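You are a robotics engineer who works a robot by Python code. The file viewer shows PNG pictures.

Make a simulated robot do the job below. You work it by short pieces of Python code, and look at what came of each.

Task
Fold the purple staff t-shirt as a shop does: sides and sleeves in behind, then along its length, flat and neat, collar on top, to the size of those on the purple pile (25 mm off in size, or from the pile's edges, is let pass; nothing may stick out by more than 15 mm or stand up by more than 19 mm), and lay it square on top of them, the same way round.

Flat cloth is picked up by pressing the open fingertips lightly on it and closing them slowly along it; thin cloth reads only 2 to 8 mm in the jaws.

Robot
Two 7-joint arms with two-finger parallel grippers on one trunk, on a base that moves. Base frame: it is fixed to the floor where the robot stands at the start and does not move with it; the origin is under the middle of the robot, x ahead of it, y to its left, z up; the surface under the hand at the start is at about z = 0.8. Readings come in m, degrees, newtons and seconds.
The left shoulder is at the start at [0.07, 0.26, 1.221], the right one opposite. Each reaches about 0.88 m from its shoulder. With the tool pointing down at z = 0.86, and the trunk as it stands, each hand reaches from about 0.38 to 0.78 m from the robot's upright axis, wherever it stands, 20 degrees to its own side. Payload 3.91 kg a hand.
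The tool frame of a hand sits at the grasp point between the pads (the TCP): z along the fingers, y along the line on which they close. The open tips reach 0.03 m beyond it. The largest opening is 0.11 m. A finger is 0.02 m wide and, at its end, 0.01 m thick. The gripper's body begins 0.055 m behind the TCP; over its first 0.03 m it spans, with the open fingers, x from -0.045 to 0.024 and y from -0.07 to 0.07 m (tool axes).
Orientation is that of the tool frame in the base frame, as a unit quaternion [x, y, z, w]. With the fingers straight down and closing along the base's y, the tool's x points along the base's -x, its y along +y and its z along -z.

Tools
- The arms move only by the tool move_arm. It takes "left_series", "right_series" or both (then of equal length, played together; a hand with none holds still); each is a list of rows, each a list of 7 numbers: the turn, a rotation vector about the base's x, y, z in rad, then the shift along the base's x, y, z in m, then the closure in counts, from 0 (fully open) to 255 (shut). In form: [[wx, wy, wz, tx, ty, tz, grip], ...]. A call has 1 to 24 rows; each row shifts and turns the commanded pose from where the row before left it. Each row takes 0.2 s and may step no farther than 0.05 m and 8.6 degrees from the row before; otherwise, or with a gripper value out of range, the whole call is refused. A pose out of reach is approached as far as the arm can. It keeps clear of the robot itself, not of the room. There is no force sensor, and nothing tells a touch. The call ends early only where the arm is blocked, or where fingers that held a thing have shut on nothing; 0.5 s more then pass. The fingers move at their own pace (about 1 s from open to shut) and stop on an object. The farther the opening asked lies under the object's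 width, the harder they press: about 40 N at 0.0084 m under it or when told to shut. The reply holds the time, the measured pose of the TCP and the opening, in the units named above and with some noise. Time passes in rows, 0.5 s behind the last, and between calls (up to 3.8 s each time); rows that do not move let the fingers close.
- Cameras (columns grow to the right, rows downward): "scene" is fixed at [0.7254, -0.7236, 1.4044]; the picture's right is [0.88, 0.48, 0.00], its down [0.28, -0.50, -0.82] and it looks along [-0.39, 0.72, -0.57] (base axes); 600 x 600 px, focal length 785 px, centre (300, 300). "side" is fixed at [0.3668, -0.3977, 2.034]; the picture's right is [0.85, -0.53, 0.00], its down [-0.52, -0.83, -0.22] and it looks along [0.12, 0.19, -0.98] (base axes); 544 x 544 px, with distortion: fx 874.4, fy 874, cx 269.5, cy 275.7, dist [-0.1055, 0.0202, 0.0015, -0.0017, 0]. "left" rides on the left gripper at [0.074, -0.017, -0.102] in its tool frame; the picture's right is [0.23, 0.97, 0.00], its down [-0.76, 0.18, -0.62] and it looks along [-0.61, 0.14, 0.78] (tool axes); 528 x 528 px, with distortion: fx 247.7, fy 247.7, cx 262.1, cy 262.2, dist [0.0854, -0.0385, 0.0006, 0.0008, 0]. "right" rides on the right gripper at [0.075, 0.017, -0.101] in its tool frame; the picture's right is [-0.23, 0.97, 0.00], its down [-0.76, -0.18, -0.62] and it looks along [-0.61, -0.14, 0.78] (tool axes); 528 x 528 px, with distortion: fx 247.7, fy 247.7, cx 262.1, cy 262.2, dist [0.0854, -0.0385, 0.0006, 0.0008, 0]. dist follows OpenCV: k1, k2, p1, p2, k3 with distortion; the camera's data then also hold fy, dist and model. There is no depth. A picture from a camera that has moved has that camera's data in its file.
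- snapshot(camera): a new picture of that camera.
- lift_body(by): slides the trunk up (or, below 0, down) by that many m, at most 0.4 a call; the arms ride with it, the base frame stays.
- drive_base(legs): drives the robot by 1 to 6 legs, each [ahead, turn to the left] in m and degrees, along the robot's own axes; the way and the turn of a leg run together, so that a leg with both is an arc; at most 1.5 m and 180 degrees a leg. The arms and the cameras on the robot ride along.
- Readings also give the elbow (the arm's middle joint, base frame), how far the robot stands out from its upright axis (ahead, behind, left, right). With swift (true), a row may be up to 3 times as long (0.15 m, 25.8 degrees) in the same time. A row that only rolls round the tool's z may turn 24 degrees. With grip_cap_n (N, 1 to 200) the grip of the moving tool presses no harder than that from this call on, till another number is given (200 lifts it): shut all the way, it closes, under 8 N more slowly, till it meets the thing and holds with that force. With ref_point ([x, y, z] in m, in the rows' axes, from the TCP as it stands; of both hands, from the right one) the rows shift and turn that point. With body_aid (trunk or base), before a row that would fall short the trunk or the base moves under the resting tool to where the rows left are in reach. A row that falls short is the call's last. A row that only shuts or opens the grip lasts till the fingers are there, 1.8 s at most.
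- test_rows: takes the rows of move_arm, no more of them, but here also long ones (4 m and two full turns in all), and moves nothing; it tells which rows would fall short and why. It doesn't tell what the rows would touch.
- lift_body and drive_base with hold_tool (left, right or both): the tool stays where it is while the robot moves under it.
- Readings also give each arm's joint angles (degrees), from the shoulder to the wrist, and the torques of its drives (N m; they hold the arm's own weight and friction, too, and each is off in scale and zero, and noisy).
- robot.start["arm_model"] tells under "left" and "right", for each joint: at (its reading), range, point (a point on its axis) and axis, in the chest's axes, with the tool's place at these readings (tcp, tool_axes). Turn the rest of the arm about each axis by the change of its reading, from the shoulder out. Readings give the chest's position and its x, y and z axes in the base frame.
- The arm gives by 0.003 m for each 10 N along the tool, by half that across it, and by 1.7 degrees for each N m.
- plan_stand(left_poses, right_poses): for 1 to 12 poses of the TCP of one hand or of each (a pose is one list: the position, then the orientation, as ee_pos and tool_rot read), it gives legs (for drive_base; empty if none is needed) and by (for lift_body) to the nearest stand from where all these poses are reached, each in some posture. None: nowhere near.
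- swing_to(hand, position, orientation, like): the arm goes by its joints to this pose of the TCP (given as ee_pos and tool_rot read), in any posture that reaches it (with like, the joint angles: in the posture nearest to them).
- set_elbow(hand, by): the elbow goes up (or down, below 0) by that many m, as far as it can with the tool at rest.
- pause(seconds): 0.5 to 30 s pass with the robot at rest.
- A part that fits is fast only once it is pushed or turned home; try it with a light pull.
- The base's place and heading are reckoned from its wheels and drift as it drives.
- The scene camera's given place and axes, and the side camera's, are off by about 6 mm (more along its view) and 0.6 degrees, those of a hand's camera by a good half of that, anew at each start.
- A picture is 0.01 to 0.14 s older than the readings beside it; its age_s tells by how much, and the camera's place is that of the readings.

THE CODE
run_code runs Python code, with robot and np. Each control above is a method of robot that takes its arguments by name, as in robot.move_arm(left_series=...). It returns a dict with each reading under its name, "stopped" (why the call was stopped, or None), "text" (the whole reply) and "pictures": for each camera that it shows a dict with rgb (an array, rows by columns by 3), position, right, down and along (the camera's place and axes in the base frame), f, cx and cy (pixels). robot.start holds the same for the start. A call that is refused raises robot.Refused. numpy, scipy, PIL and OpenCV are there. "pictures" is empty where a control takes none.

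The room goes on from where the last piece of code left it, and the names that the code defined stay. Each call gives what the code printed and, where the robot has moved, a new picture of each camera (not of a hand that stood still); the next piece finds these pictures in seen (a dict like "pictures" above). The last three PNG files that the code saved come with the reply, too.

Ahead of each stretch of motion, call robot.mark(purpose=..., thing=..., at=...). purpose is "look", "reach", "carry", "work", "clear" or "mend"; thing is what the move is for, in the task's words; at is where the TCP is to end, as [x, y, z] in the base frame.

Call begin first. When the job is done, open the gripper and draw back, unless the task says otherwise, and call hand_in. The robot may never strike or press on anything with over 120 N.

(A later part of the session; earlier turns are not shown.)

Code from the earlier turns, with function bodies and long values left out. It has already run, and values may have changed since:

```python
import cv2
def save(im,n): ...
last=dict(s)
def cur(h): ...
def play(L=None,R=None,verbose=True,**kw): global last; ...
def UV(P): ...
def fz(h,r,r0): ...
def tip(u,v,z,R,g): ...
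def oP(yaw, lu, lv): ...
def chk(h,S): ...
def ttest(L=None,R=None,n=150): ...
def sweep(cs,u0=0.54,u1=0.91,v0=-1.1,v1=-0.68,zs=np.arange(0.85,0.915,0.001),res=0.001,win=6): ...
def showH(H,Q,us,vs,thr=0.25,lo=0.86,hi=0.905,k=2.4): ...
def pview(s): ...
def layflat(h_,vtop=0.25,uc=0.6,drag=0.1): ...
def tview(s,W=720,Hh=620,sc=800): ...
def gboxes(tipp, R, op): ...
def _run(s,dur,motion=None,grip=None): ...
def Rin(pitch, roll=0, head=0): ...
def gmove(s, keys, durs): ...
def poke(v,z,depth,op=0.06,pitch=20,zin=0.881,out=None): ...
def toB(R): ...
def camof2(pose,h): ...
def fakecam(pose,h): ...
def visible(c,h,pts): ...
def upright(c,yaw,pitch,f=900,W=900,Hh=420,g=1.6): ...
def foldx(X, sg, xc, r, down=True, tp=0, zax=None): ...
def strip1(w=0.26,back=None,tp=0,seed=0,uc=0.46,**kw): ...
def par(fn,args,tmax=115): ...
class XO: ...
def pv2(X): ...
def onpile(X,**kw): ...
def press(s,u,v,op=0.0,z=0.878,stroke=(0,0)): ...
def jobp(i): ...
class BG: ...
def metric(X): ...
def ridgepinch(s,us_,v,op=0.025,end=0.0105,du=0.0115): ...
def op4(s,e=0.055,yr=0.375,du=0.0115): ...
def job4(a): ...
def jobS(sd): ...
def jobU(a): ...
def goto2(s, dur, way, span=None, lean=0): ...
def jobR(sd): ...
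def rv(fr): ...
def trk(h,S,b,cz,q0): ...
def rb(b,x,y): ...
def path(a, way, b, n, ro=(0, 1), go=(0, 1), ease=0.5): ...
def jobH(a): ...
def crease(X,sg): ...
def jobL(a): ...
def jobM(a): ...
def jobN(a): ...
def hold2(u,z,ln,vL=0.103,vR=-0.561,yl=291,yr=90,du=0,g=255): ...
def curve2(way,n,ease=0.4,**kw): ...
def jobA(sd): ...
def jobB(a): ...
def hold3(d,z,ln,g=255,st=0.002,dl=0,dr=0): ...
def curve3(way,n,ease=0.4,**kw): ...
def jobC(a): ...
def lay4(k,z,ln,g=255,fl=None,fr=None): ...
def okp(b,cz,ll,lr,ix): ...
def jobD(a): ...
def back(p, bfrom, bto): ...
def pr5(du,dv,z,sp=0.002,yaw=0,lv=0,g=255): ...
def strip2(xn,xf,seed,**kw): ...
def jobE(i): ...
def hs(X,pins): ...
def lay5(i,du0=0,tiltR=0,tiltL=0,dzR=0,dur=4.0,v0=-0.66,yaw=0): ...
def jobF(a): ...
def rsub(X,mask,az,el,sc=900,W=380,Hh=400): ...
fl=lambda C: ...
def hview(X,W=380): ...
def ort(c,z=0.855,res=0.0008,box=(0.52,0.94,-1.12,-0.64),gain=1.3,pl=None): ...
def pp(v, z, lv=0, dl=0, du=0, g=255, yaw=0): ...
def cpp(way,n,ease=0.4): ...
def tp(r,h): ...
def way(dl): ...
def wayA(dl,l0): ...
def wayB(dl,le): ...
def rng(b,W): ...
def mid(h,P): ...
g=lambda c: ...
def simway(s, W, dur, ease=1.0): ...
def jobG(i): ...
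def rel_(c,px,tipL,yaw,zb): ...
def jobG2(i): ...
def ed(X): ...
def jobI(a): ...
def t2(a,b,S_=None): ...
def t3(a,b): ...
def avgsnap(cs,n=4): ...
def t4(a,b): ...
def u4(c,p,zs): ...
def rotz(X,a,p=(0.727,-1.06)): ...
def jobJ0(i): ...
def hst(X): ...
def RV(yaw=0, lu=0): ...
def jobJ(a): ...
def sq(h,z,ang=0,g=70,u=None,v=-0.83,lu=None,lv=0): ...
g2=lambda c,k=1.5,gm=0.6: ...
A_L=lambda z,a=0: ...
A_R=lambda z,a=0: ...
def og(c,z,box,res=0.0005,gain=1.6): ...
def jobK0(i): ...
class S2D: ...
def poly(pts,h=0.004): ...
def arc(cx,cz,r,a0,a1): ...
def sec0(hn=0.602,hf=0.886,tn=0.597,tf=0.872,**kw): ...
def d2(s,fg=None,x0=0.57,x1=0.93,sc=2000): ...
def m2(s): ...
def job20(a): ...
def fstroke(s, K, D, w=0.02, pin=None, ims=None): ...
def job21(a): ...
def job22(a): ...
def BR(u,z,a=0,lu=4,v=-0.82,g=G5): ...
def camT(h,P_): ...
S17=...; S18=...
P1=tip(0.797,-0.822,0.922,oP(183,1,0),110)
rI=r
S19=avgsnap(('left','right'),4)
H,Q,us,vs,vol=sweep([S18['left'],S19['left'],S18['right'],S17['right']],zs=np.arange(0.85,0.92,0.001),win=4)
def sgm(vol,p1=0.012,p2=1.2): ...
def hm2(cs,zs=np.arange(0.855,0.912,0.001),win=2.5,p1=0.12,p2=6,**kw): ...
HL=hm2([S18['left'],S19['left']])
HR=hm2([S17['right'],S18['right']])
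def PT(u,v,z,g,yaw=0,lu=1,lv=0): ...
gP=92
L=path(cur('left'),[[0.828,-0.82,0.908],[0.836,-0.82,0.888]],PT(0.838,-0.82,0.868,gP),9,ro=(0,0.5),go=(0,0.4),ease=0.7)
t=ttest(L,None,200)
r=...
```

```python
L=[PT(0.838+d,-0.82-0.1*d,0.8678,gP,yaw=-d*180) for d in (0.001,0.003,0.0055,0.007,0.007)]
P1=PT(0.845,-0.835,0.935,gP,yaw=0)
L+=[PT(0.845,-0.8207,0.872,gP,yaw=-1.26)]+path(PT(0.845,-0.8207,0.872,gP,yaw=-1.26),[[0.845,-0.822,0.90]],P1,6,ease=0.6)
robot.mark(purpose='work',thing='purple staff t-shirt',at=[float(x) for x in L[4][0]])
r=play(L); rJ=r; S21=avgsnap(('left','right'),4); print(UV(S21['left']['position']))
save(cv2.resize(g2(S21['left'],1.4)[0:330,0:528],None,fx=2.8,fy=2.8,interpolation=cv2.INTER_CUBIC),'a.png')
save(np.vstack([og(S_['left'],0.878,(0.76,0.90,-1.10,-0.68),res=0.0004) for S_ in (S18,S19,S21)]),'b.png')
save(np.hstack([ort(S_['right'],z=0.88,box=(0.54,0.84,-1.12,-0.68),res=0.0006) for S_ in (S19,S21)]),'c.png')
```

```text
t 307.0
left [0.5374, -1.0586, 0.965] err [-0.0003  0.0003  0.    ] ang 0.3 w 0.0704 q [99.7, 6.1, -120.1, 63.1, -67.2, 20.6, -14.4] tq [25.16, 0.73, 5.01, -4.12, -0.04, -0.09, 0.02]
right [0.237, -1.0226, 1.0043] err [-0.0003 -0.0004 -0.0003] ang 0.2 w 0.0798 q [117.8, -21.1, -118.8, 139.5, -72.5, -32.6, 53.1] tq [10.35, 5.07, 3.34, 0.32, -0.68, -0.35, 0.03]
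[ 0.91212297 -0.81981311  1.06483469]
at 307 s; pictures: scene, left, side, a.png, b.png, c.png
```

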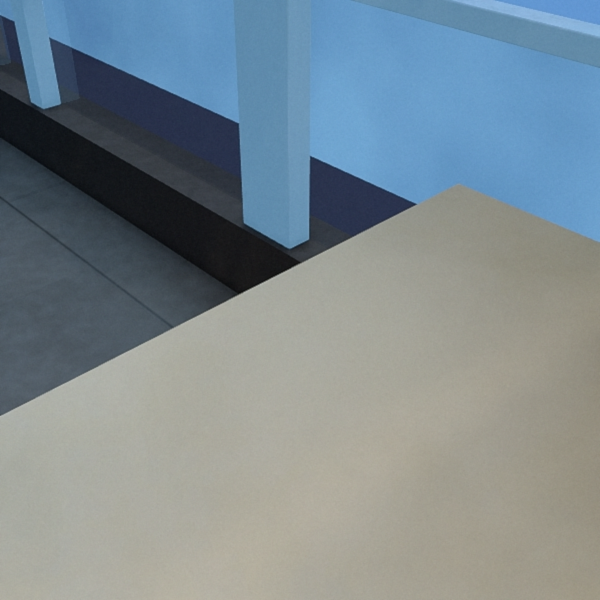

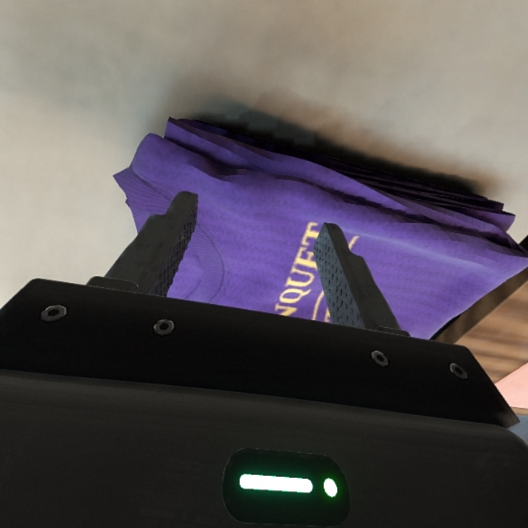

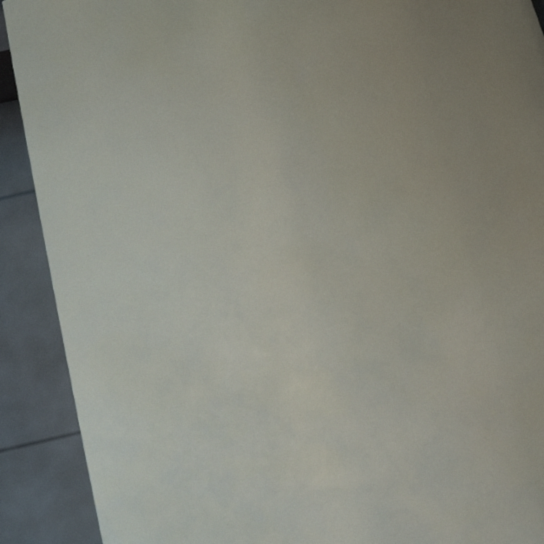

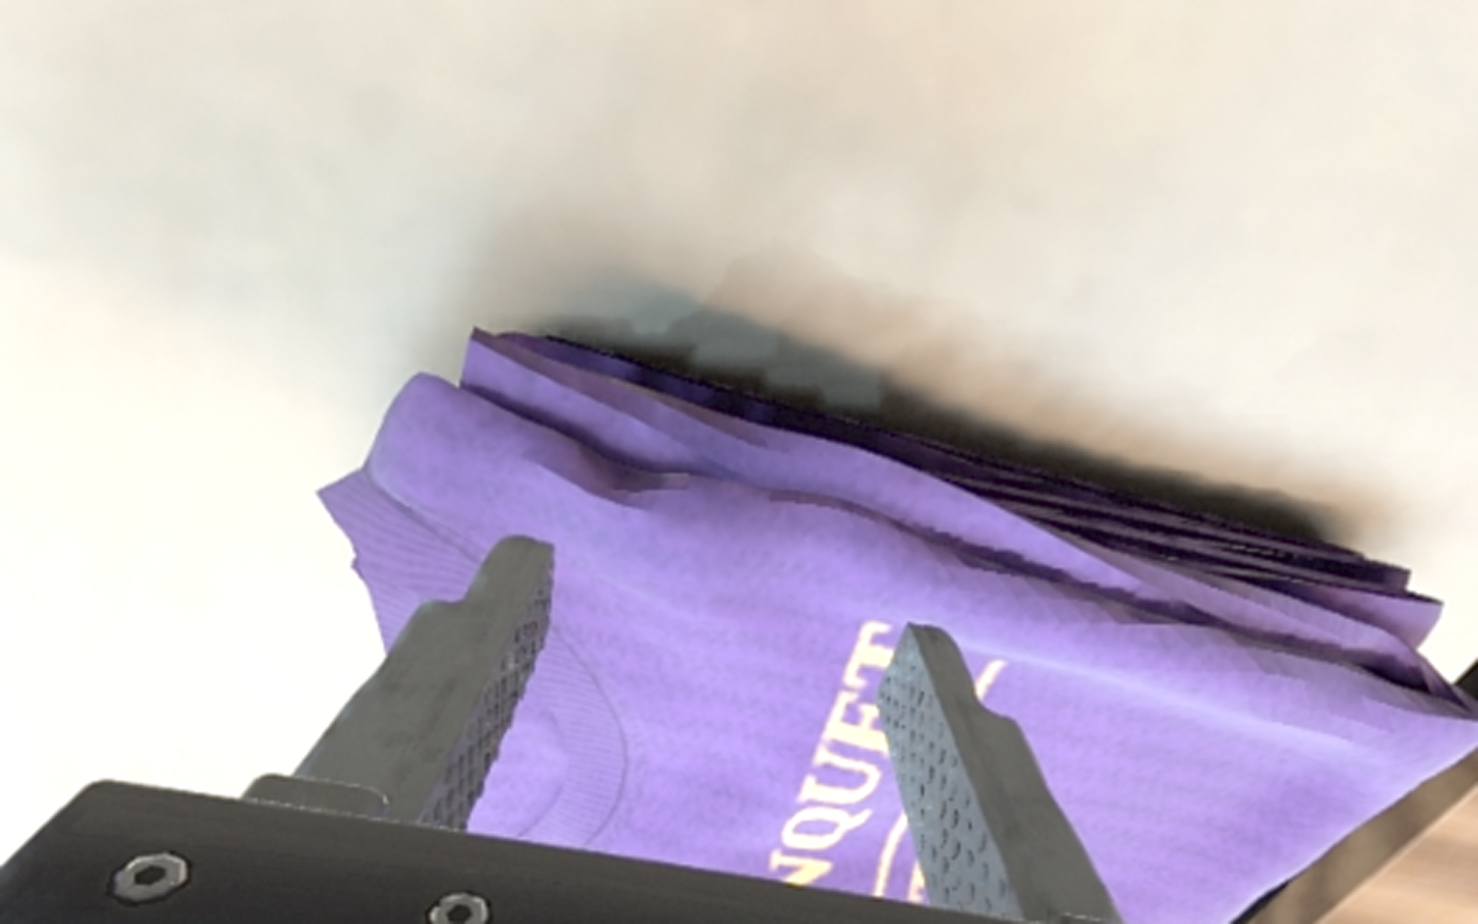

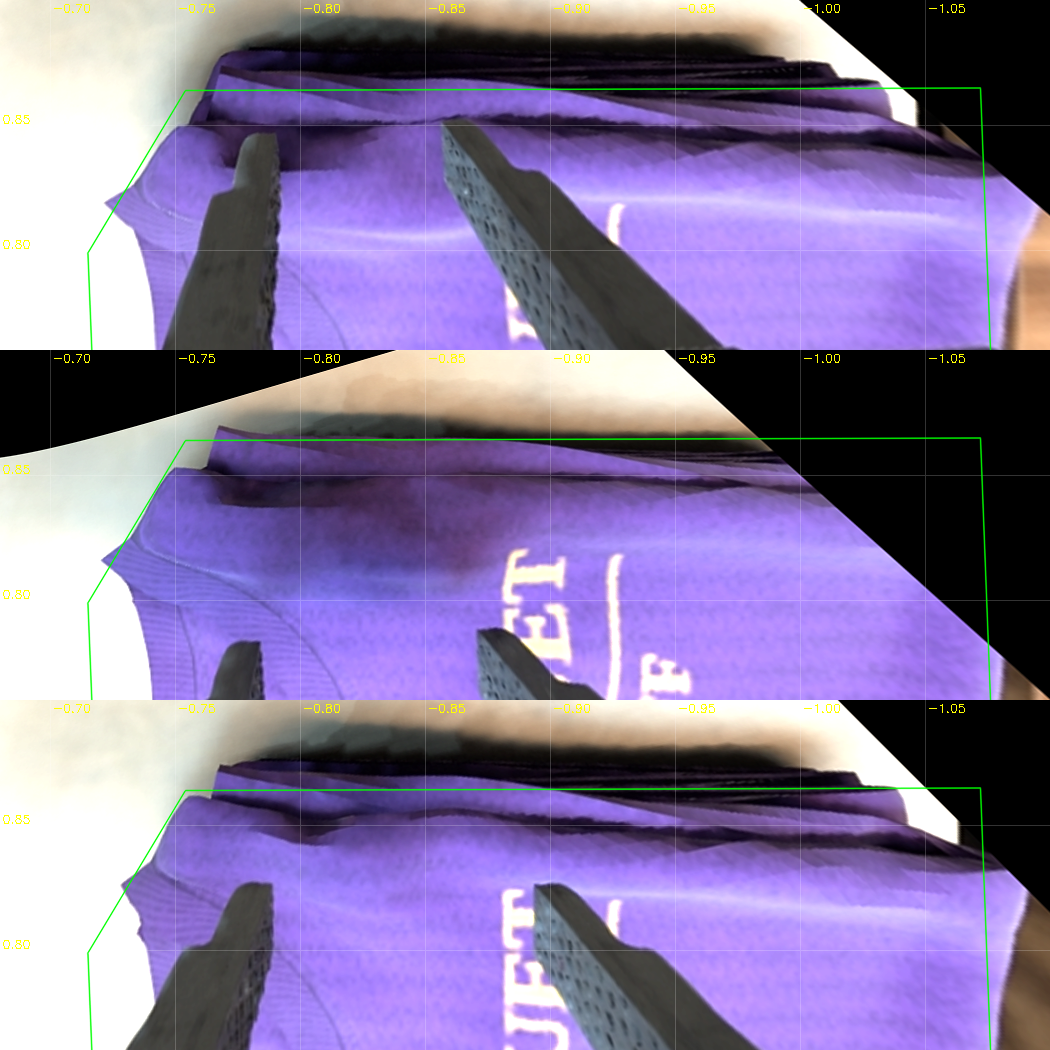

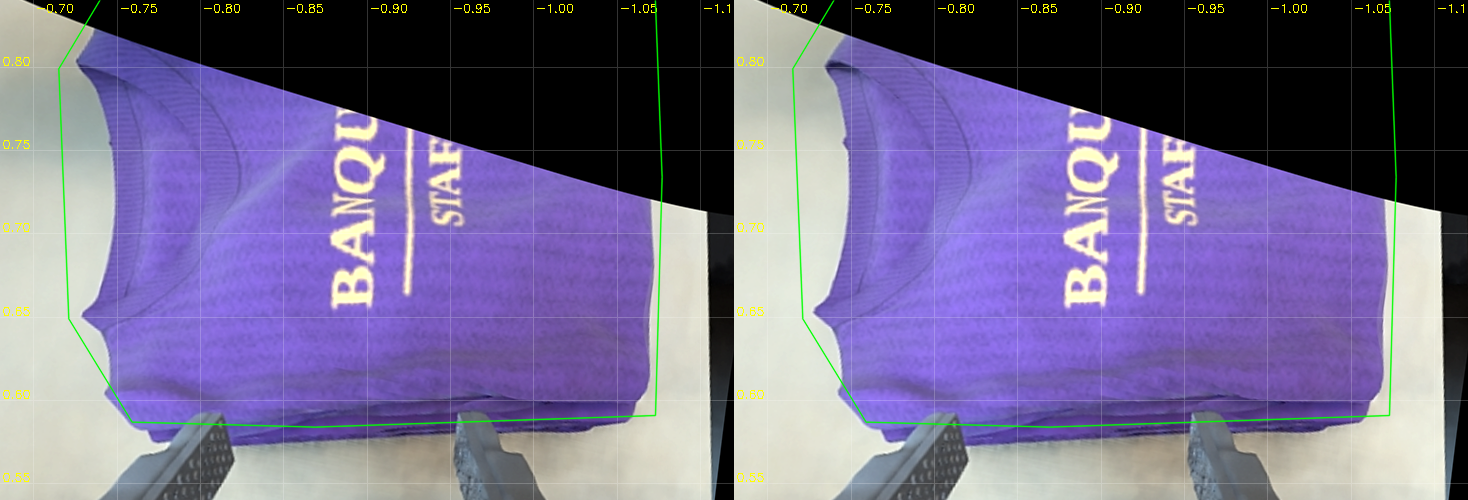

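```python
P1=PT(0.805,-0.865,1.01,20,lu=4)
L=path(cur('left'),[],P1,7,ease=0.5)
robot.mark(purpose='clear',thing='purple staff t-shirt',at=[float(x) for x in P1[0]])
t=ttest(L,None,200); print(t)
if t=='ok':
    r=play(L); S22=avgsnap(('left','right'),4); print(UV(S22['left']['position']))
    save(ort(S22['left'],z=0.875,box=(0.56,0.92,-1.12,-0.68),res=0.0004),'a.png')
    HL=hm2([S21['left'],S22['left']]); save(showH(*HL,0.2,0.86,0.905,2.6),'b.png')
    HA=hm2([S21['left'],S22['left'],S22['right']]); save(showH(*HA,0.15,0.86,0.905,2.6),'c.png')
```

```text
ok
t 309.0
left [0.4886, -1.0738, 1.0399] err [-0.0002  0.0004 -0.    ] ang 0.3 w 0.1014 q [108.0, 5.7, -114.8, 75.5, -71.6, 18.8, -3.4] tq [23.39, 1.14, 5.75, -4.1, 0.11, 0.03, 0.06]
right [0.237, -1.0225, 1.0043] err [-0.0003 -0.0003 -0.0003] ang 0.2 w 0.0798 q [117.7, -21.1, -118.8, 139.4, -72.5, -32.7, 53.1] tq [10.56, 5.73, 2.88, 0.52, -0.76, -0.37, 0.1]
[ 0.86478352 -0.84932824  1.14344427]
at 309 s; pictures: scene, left, side, a.png, b.png, c.png
```

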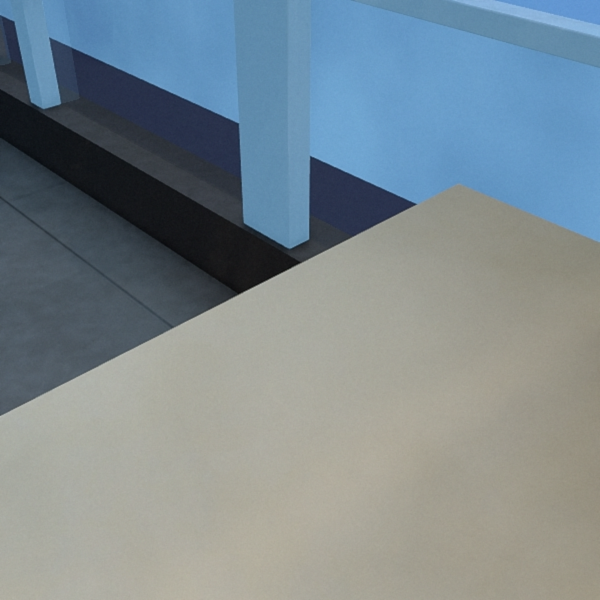

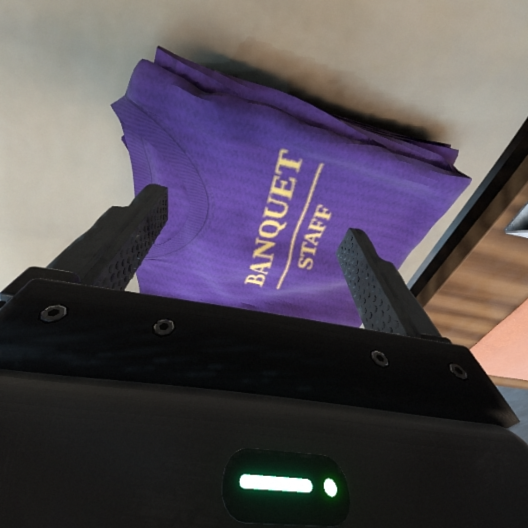

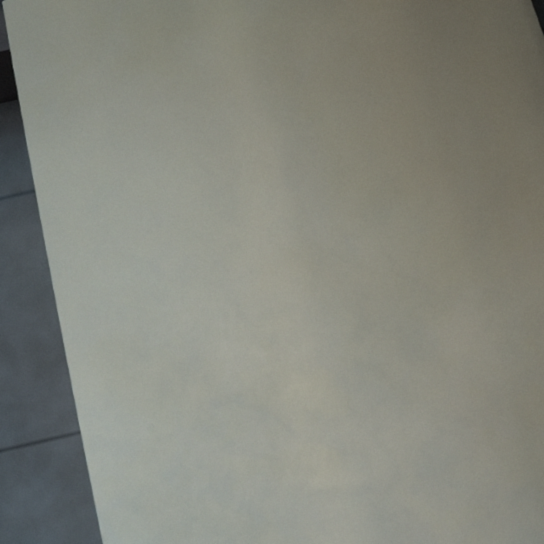

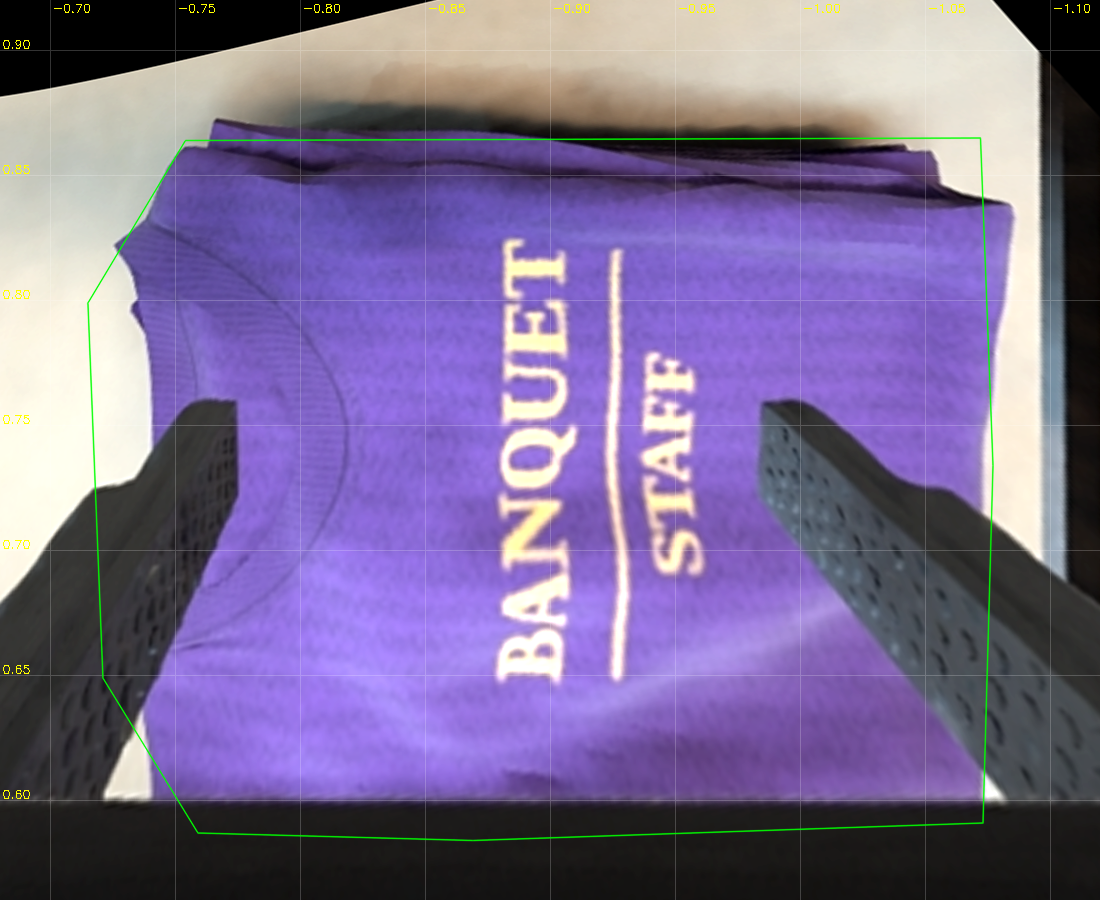

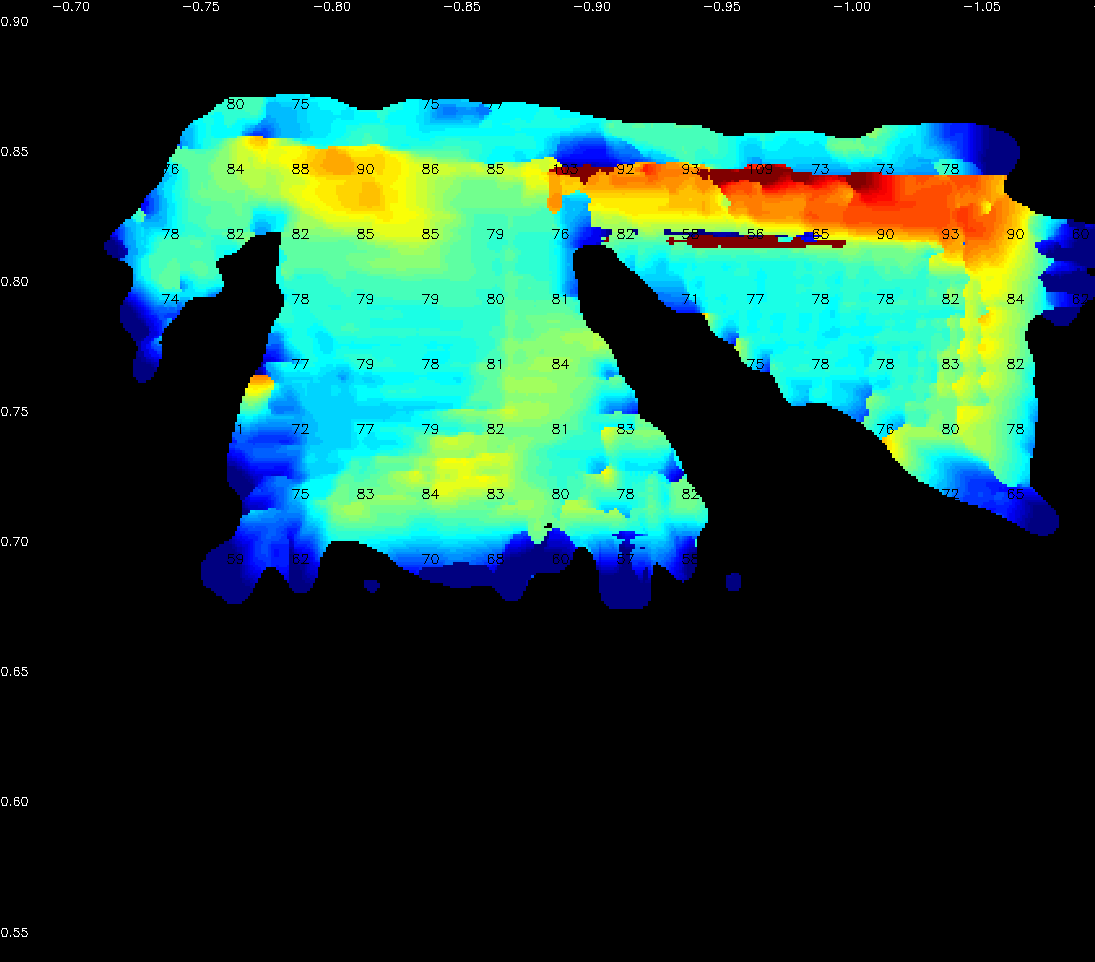

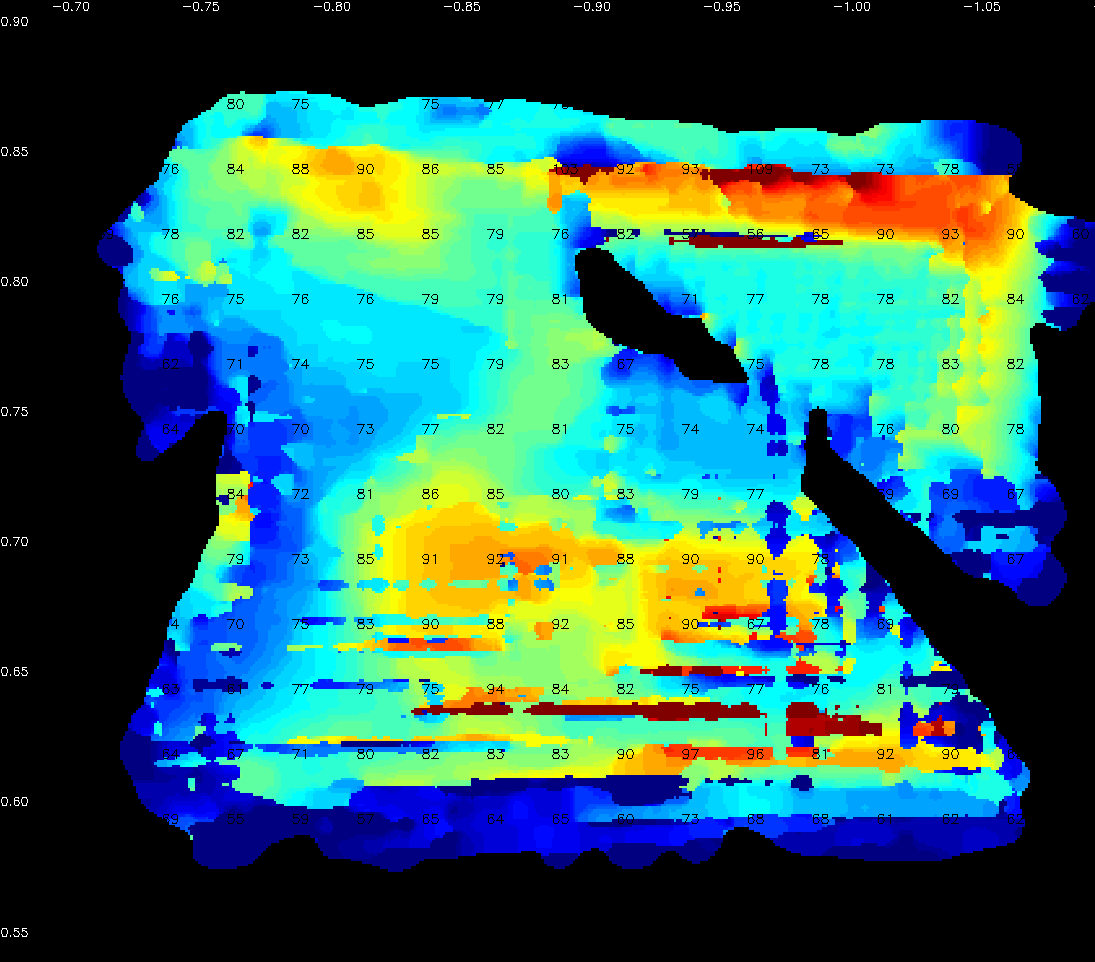

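```python
gQ=139; ZP=0.868
def N1(z,lu=6): return PT(0.596,-0.803,z,gQ,yaw=4,lu=lu)
def N2(z,lu=6): return PT(0.606,-0.92,z,gQ,yaw=5,lu=lu)
def F1(z,lu=10,du=0): return PT(0.832+du,-1.0,z,116,yaw=-4,lu=lu)
LF=PT(0.70,-0.66,1.10,0,lu=8)
def tpt(P_): return UV(P_[0]+P_[1].apply([0,0,0.03]))
for lu in (0,3,6):
    R1=path(cur('right'),[tpt(N1(0.925))+[-0.004,-0.012,0],tpt(N1(0.895))],N1(ZP,lu),14,ro=(0,0.7),go=(0,0.5),ease=0.6)
    R2=path(N1(ZP,lu),[tpt(N1(0.895)),tpt(N1(0.915))+[0.003,-0.035,0],tpt(N2(0.915))+[-0.003,0.035,0],tpt(N2(0.895))],N2(ZP,lu),12,ease=0.7)
    L1=path(cur('left'),[],LF,14)
    print(lu,chk('right',R1),ttest(L1+[L1[-1]]*12,R1+R2,260))
for lu in (4,8,12):
    R3=path(N2(ZP,3),[tpt(N2(0.90)),[0.72,-0.96,0.935],tpt(F1(0.90))],F1(ZP,lu),16,ro=(0.2,0.8),go=(0.2,0.7),ease=0.7)
    print(lu,ttest([L1[6]]+[L1[-1]]*23,[R1[3],R1[7],R1[-1],R2[3],R2[6],R2[9],R2[-1],R2[-1]]+R3,260))
```

```text
0 (np.float64(4.1), np.float64(0.015)) ok
3 (np.float64(3.8), np.float64(0.015)) ok
6 (np.float64(3.4), np.float64(0.014)) ok
4 ok
8 ok
12 ok
at 309 s; pictures: scene, side
```

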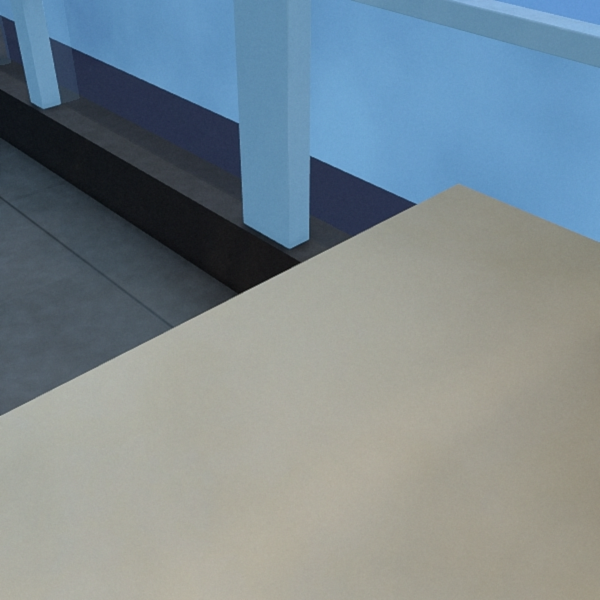

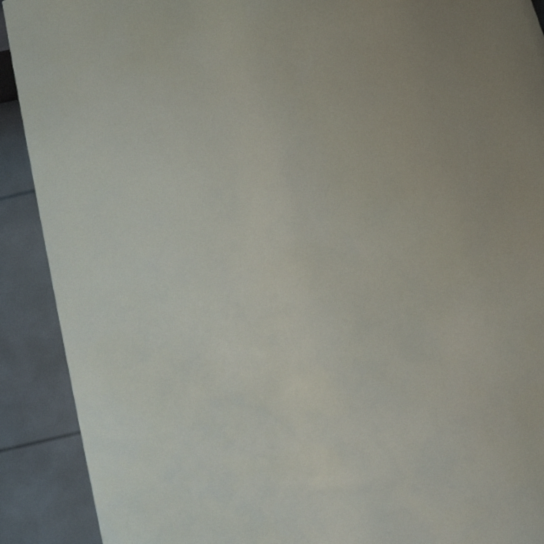

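```python
LF=PT(0.73,-0.68,1.10,0,lu=8,lv=-12)
lu=2
R1=path(cur('right'),[tpt(N1(0.925))+[-0.004,-0.012,0],tpt(N1(0.895))],N1(ZP,lu),13,ro=(0,0.7),go=(0,0.5),ease=0.7)
L1=path(cur('left'),[],LF,13,go=(0,0.4))
t=ttest(L1,R1,260); print(t)
if t=='ok':
    robot.mark(purpose='work',thing='purple staff t-shirt',at=[float(x) for x in R1[-1][0]])
    r0=last; r=play(L1,R1); print(tp(r,'right')); S23=avgsnap(('left','right'),2)
```

```text
ok
t 312.2
left [0.475, -0.8682, 1.1292] err [-0.001   0.0003  0.0001] ang 0.2 w 0.1095 q [124.5, 44.8, -109.5, 123.8, -69.8, 13.8, 8.0] tq [16.56, -4.82, 6.81, -4.24, 0.36, -0.18, 0.03]
right [0.3111, -0.9494, 0.8996] err [0.     0.0003 0.0016] ang 0.1 w 0.0488 q [96.7, -18.5, -116.1, 93.9, -61.5, 2.6, 1.1] tq [12.0, 1.97, 4.46, -1.41, -0.06, -0.16, 0.03]
[ 0.596 -0.803  0.87 ]
at 312 s; pictures: scene, right, left, side
```

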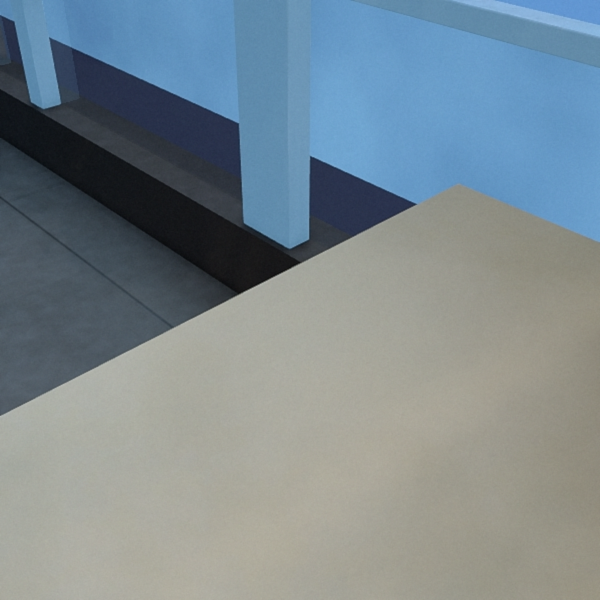

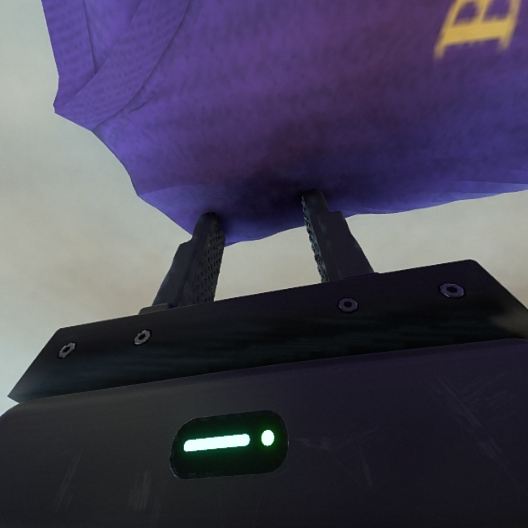

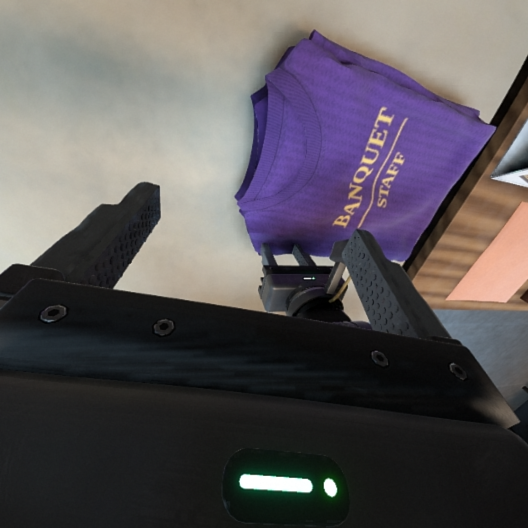

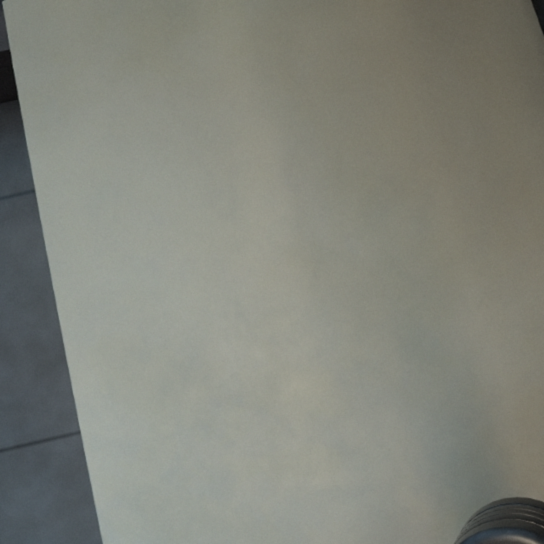

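```python
lu=2
R2=path(N1(ZP,lu),[tpt(N1(0.895)),tpt(N1(0.915))+[0.003,-0.035,0],tpt(N2(0.915))+[-0.003,0.035,0],tpt(N2(0.895))],N2(ZP,lu),13,ease=0.8)+[N2(ZP,lu)]*2
M1=PT(0.64,-0.925,0.95,125,yaw=3,lu=4)
R3=path(N2(ZP,lu),[tpt(N2(0.90))],M1,7,ro=(0.3,1),go=(0.4,1),ease=0.6)
t=ttest(None,R2+R3,260); print(t)
if t=='ok':
    robot.mark(purpose='work',thing='purple staff t-shirt',at=[float(x) for x in R2[-1][0]])
    r=play(None,R2+R3); S24=avgsnap(('left','right'),4); print(UV(S24['right']['position']))
    save(ort(S24['right'],z=0.88,box=(0.54,0.84,-1.12,-0.68),res=0.0004),'a.png')
```

```text
ok
t 317.1
left [0.4756, -0.8685, 1.1286] err [-0.0004 -0.     -0.0005] ang 0.3 w 0.1095 q [124.3, 44.8, -109.6, 123.8, -69.7, 13.5, 7.9] tq [17.06, -4.98, 7.12, -3.84, 0.44, -0.21, 0.04]
right [0.3137, -1.0789, 0.9805] err [0.0004 0.0002 0.0006] ang 0.5 w 0.0558 q [105.9, -0.3, -113.5, 102.8, -63.5, 6.6, -7.9] tq [14.62, 2.41, 5.48, -2.49, -0.03, -0.1, 0.03]
[ 0.7013903  -0.93661973  1.08672203]
at 317 s; pictures: scene, right, side, a.png
```

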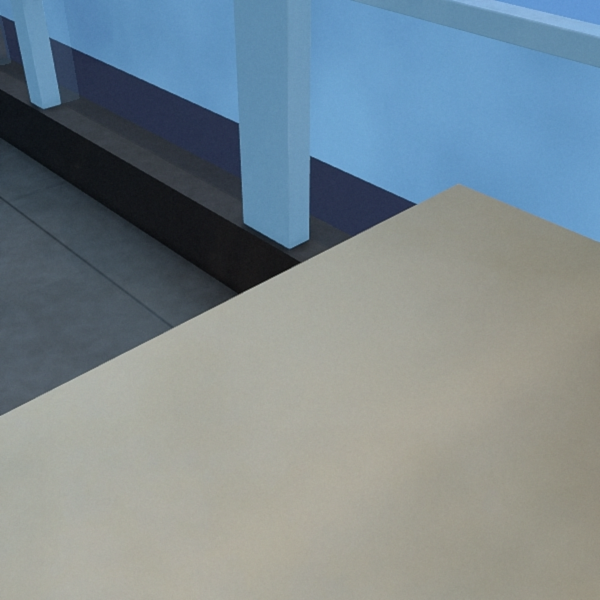

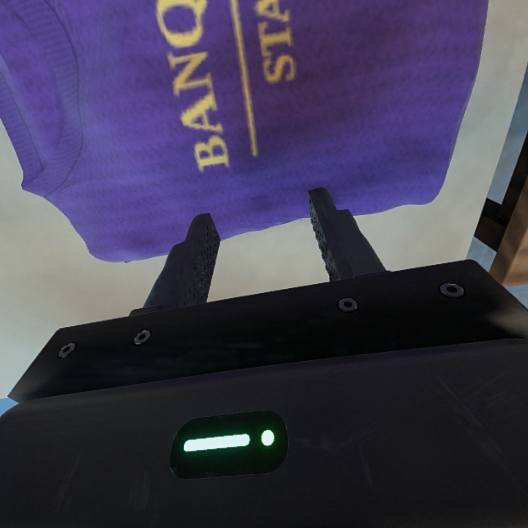

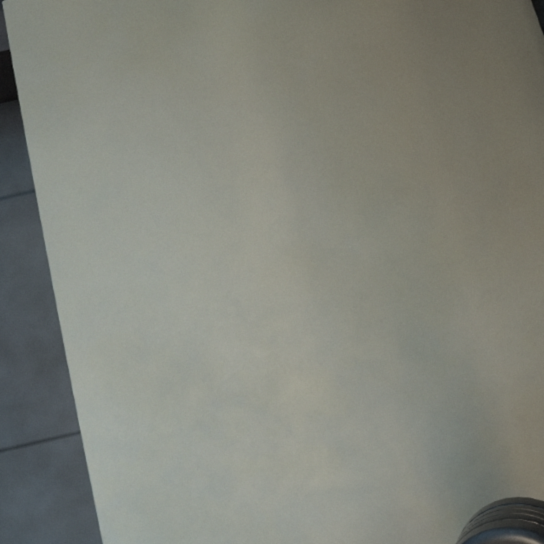

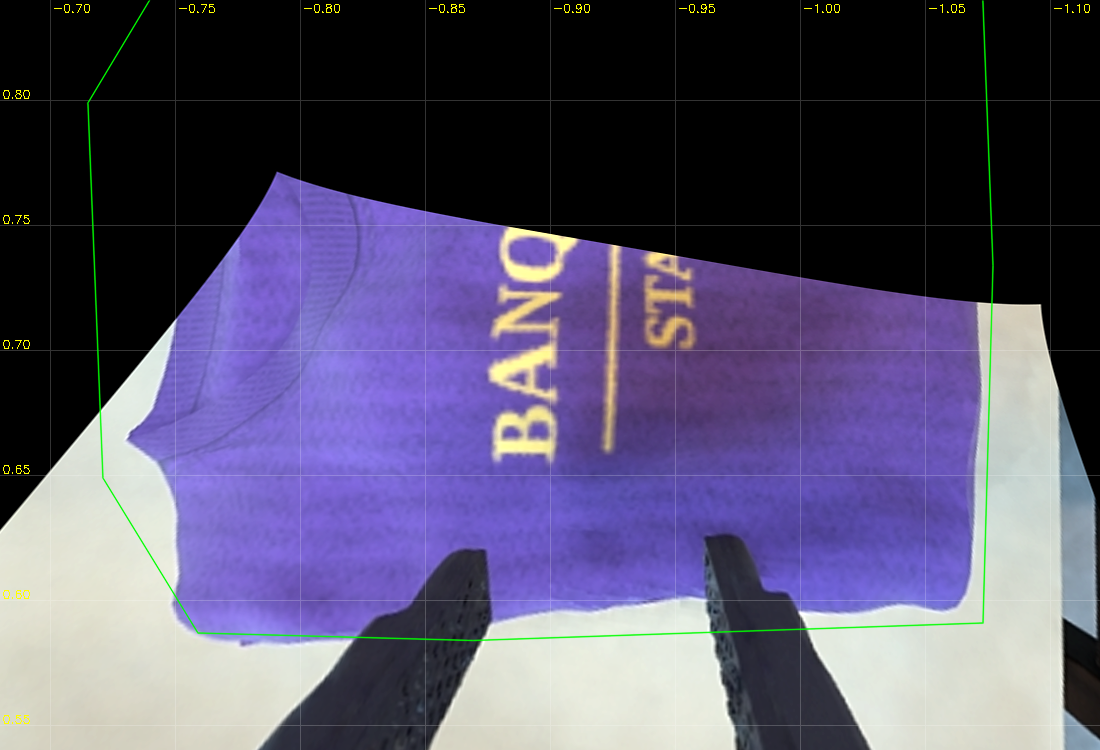

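```python
lu=4
R3=path(cur('right'),[[0.74,-0.968,0.942],tpt(F1(0.912))+[-0.006,0.002,0],tpt(F1(0.89))],F1(ZP,lu),16,ro=(0,0.7),go=(0,0.6),ease=0.8)
t=ttest(None,R3+[F1(ZP,lu,0.003)],260); print(t)
if t=='ok':
    robot.mark(purpose='work',thing='purple staff t-shirt',at=[float(x) for x in R3[-1][0]])
    M2=PT(0.828,-0.995,0.94,116,yaw=-3,lu=5)
    R4=[F1(ZP,lu,0.001),F1(ZP,lu,0.003),F1(ZP,lu,0.003),F1(0.872,lu,0.003)]+path(F1(0.872,lu,0.003),[tpt(F1(0.90,lu,0.002))],M2,6,ease=0.6)
    r=play(None,R3); print(tp(r,'right'))
    if not r['stopped']:
        r=play(None,R4); S25=avgsnap(('left','right'),4); print(UV(S25['right']['position']))
        save(cv2.resize(g2(S25['right'],1.4)[0:330,0:528],None,fx=2.8,fy=2.8,interpolation=cv2.INTER_CUBIC),'a.png')
```

```text
ok
t 320.6
left [0.4752, -0.8682, 1.1291] err [-0.0008  0.0003  0.    ] ang 0.2 w 0.1095 q [124.4, 44.8, -109.5, 123.7, -69.7, 13.7, 7.9] tq [16.36, -4.38, 6.82, -4.27, 0.52, -0.28, 0.01]
right [0.4716, -1.2104, 0.8997] err [-0.0002  0.0004  0.0018] ang 0.1 w 0.0587 q [88.5, -17.9, -140.1, 28.3, -55.6, 38.4, -41.9] tq [16.66, -0.01, 2.02, -6.1, 0.13, -0.25, 0.03]
[ 0.832 -1.     0.87 ]
t 323.3
left [0.4756, -0.8685, 1.1287] err [-0.0004 -0.     -0.0004] ang 0.3 w 0.1095 q [124.4, 44.8, -109.5, 123.7, -69.7, 13.7, 7.9] tq [17.03, -4.52, 6.87, -3.81, 0.44, -0.33, 0.04]
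right [0.4692, -1.2048, 0.9704] err [ 0.0001 -0.0001  0.0005] ang 0.2 w 0.0588 q [98.1, -13.3, -129.9, 40.7, -61.9, 32.9, -42.4] tq [17.44, 0.54, 2.63, -6.57, 0.15, -0.03, 0.11]
[ 0.88512536 -1.01486603  1.07735926]
at 323 s; pictures: scene, right, side, a.png
```

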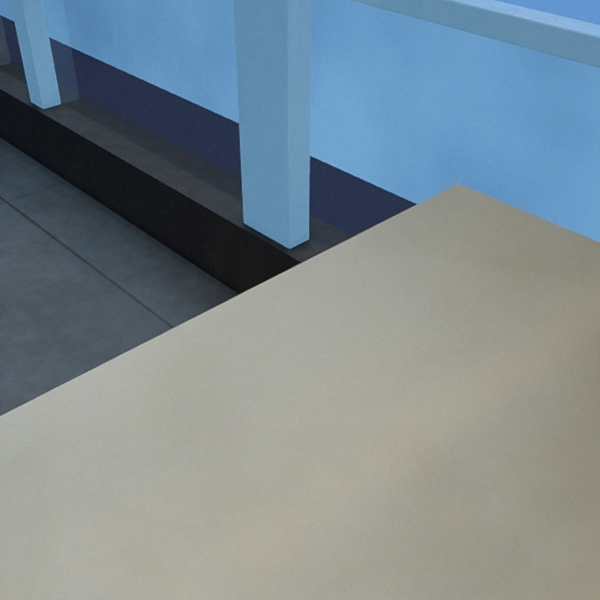

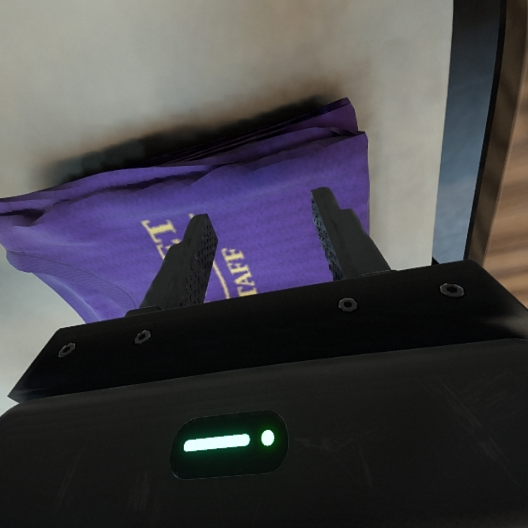

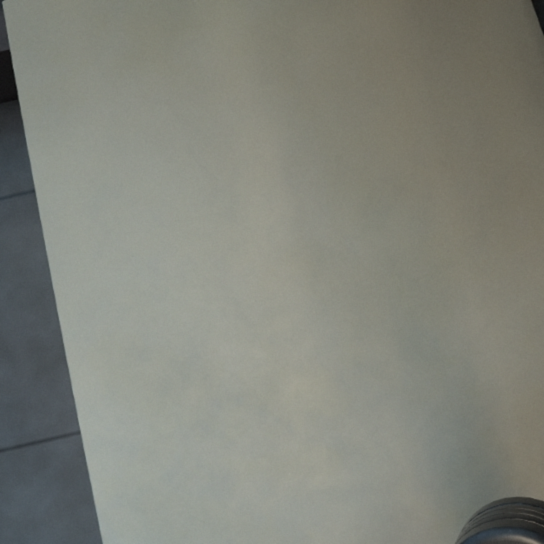

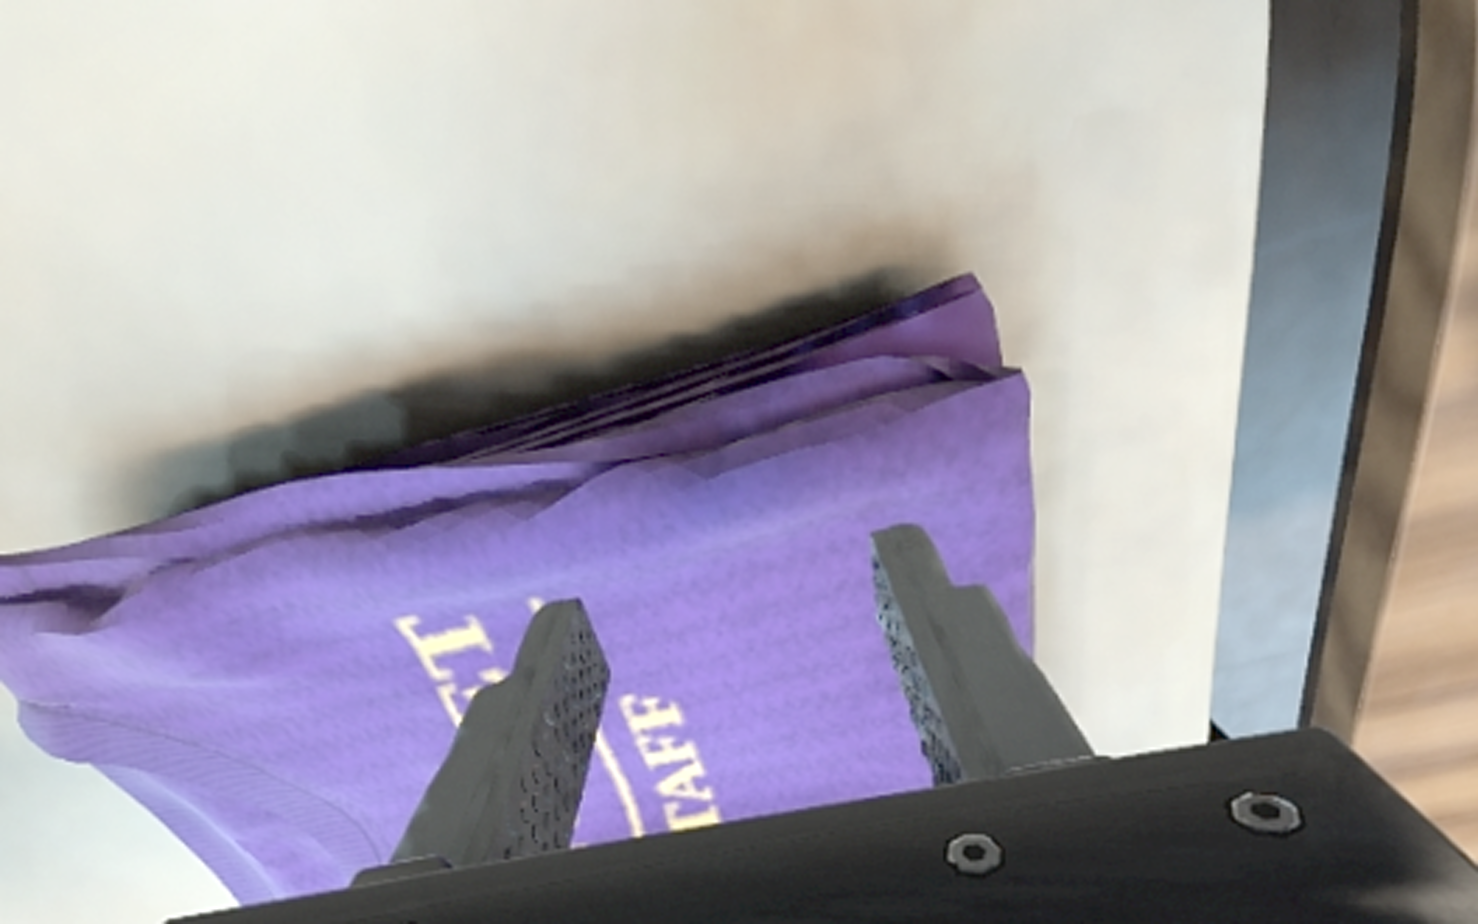

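```python
M3=PT(0.775,-0.965,0.985,30,yaw=-1,lu=10)
R=path(cur('right'),[],M3,6,ease=0.5)
robot.mark(purpose='clear',thing='purple staff t-shirt',at=[float(x) for x in PT(0.57,-0.92,1.04,0,lu=25)[0]])
t=ttest(None,R,200); print(t)
if t=='ok':
    r=play(None,R); S26=avgsnap(('left','right'),4); print(UV(S26['right']['position']))
    save(ort(S26['right'],z=0.878,box=(0.56,0.92,-1.12,-0.68),res=0.0004),'a.png')
    HL=hm2([S25['right'],S26['right']]); save(showH(*HL,0.2,0.86,0.905,2.6)[:640],'b.png')
```

```text
ok
t 325.1
left [0.4757, -0.8685, 1.1286] err [-0.0003 -0.     -0.0005] ang 0.1 w 0.1095 q [124.4, 44.8, -109.5, 123.7, -69.7, 13.7, 7.9] tq [16.76, -4.64, 6.89, -4.14, 0.45, -0.23, 0.04]
right [0.4252, -1.1586, 1.015] err [-0.0006  0.      0.0005] ang 0.1 w 0.0973 q [105.6, -2.0, -114.8, 74.4, -64.4, 13.0, -27.6] tq [16.13, 1.98, 5.02, -4.34, 0.11, -0.12, 0.0]
[ 0.81952965 -0.98246688  1.12709587]
at 325 s; pictures: scene, right, side, a.png, b.png
```

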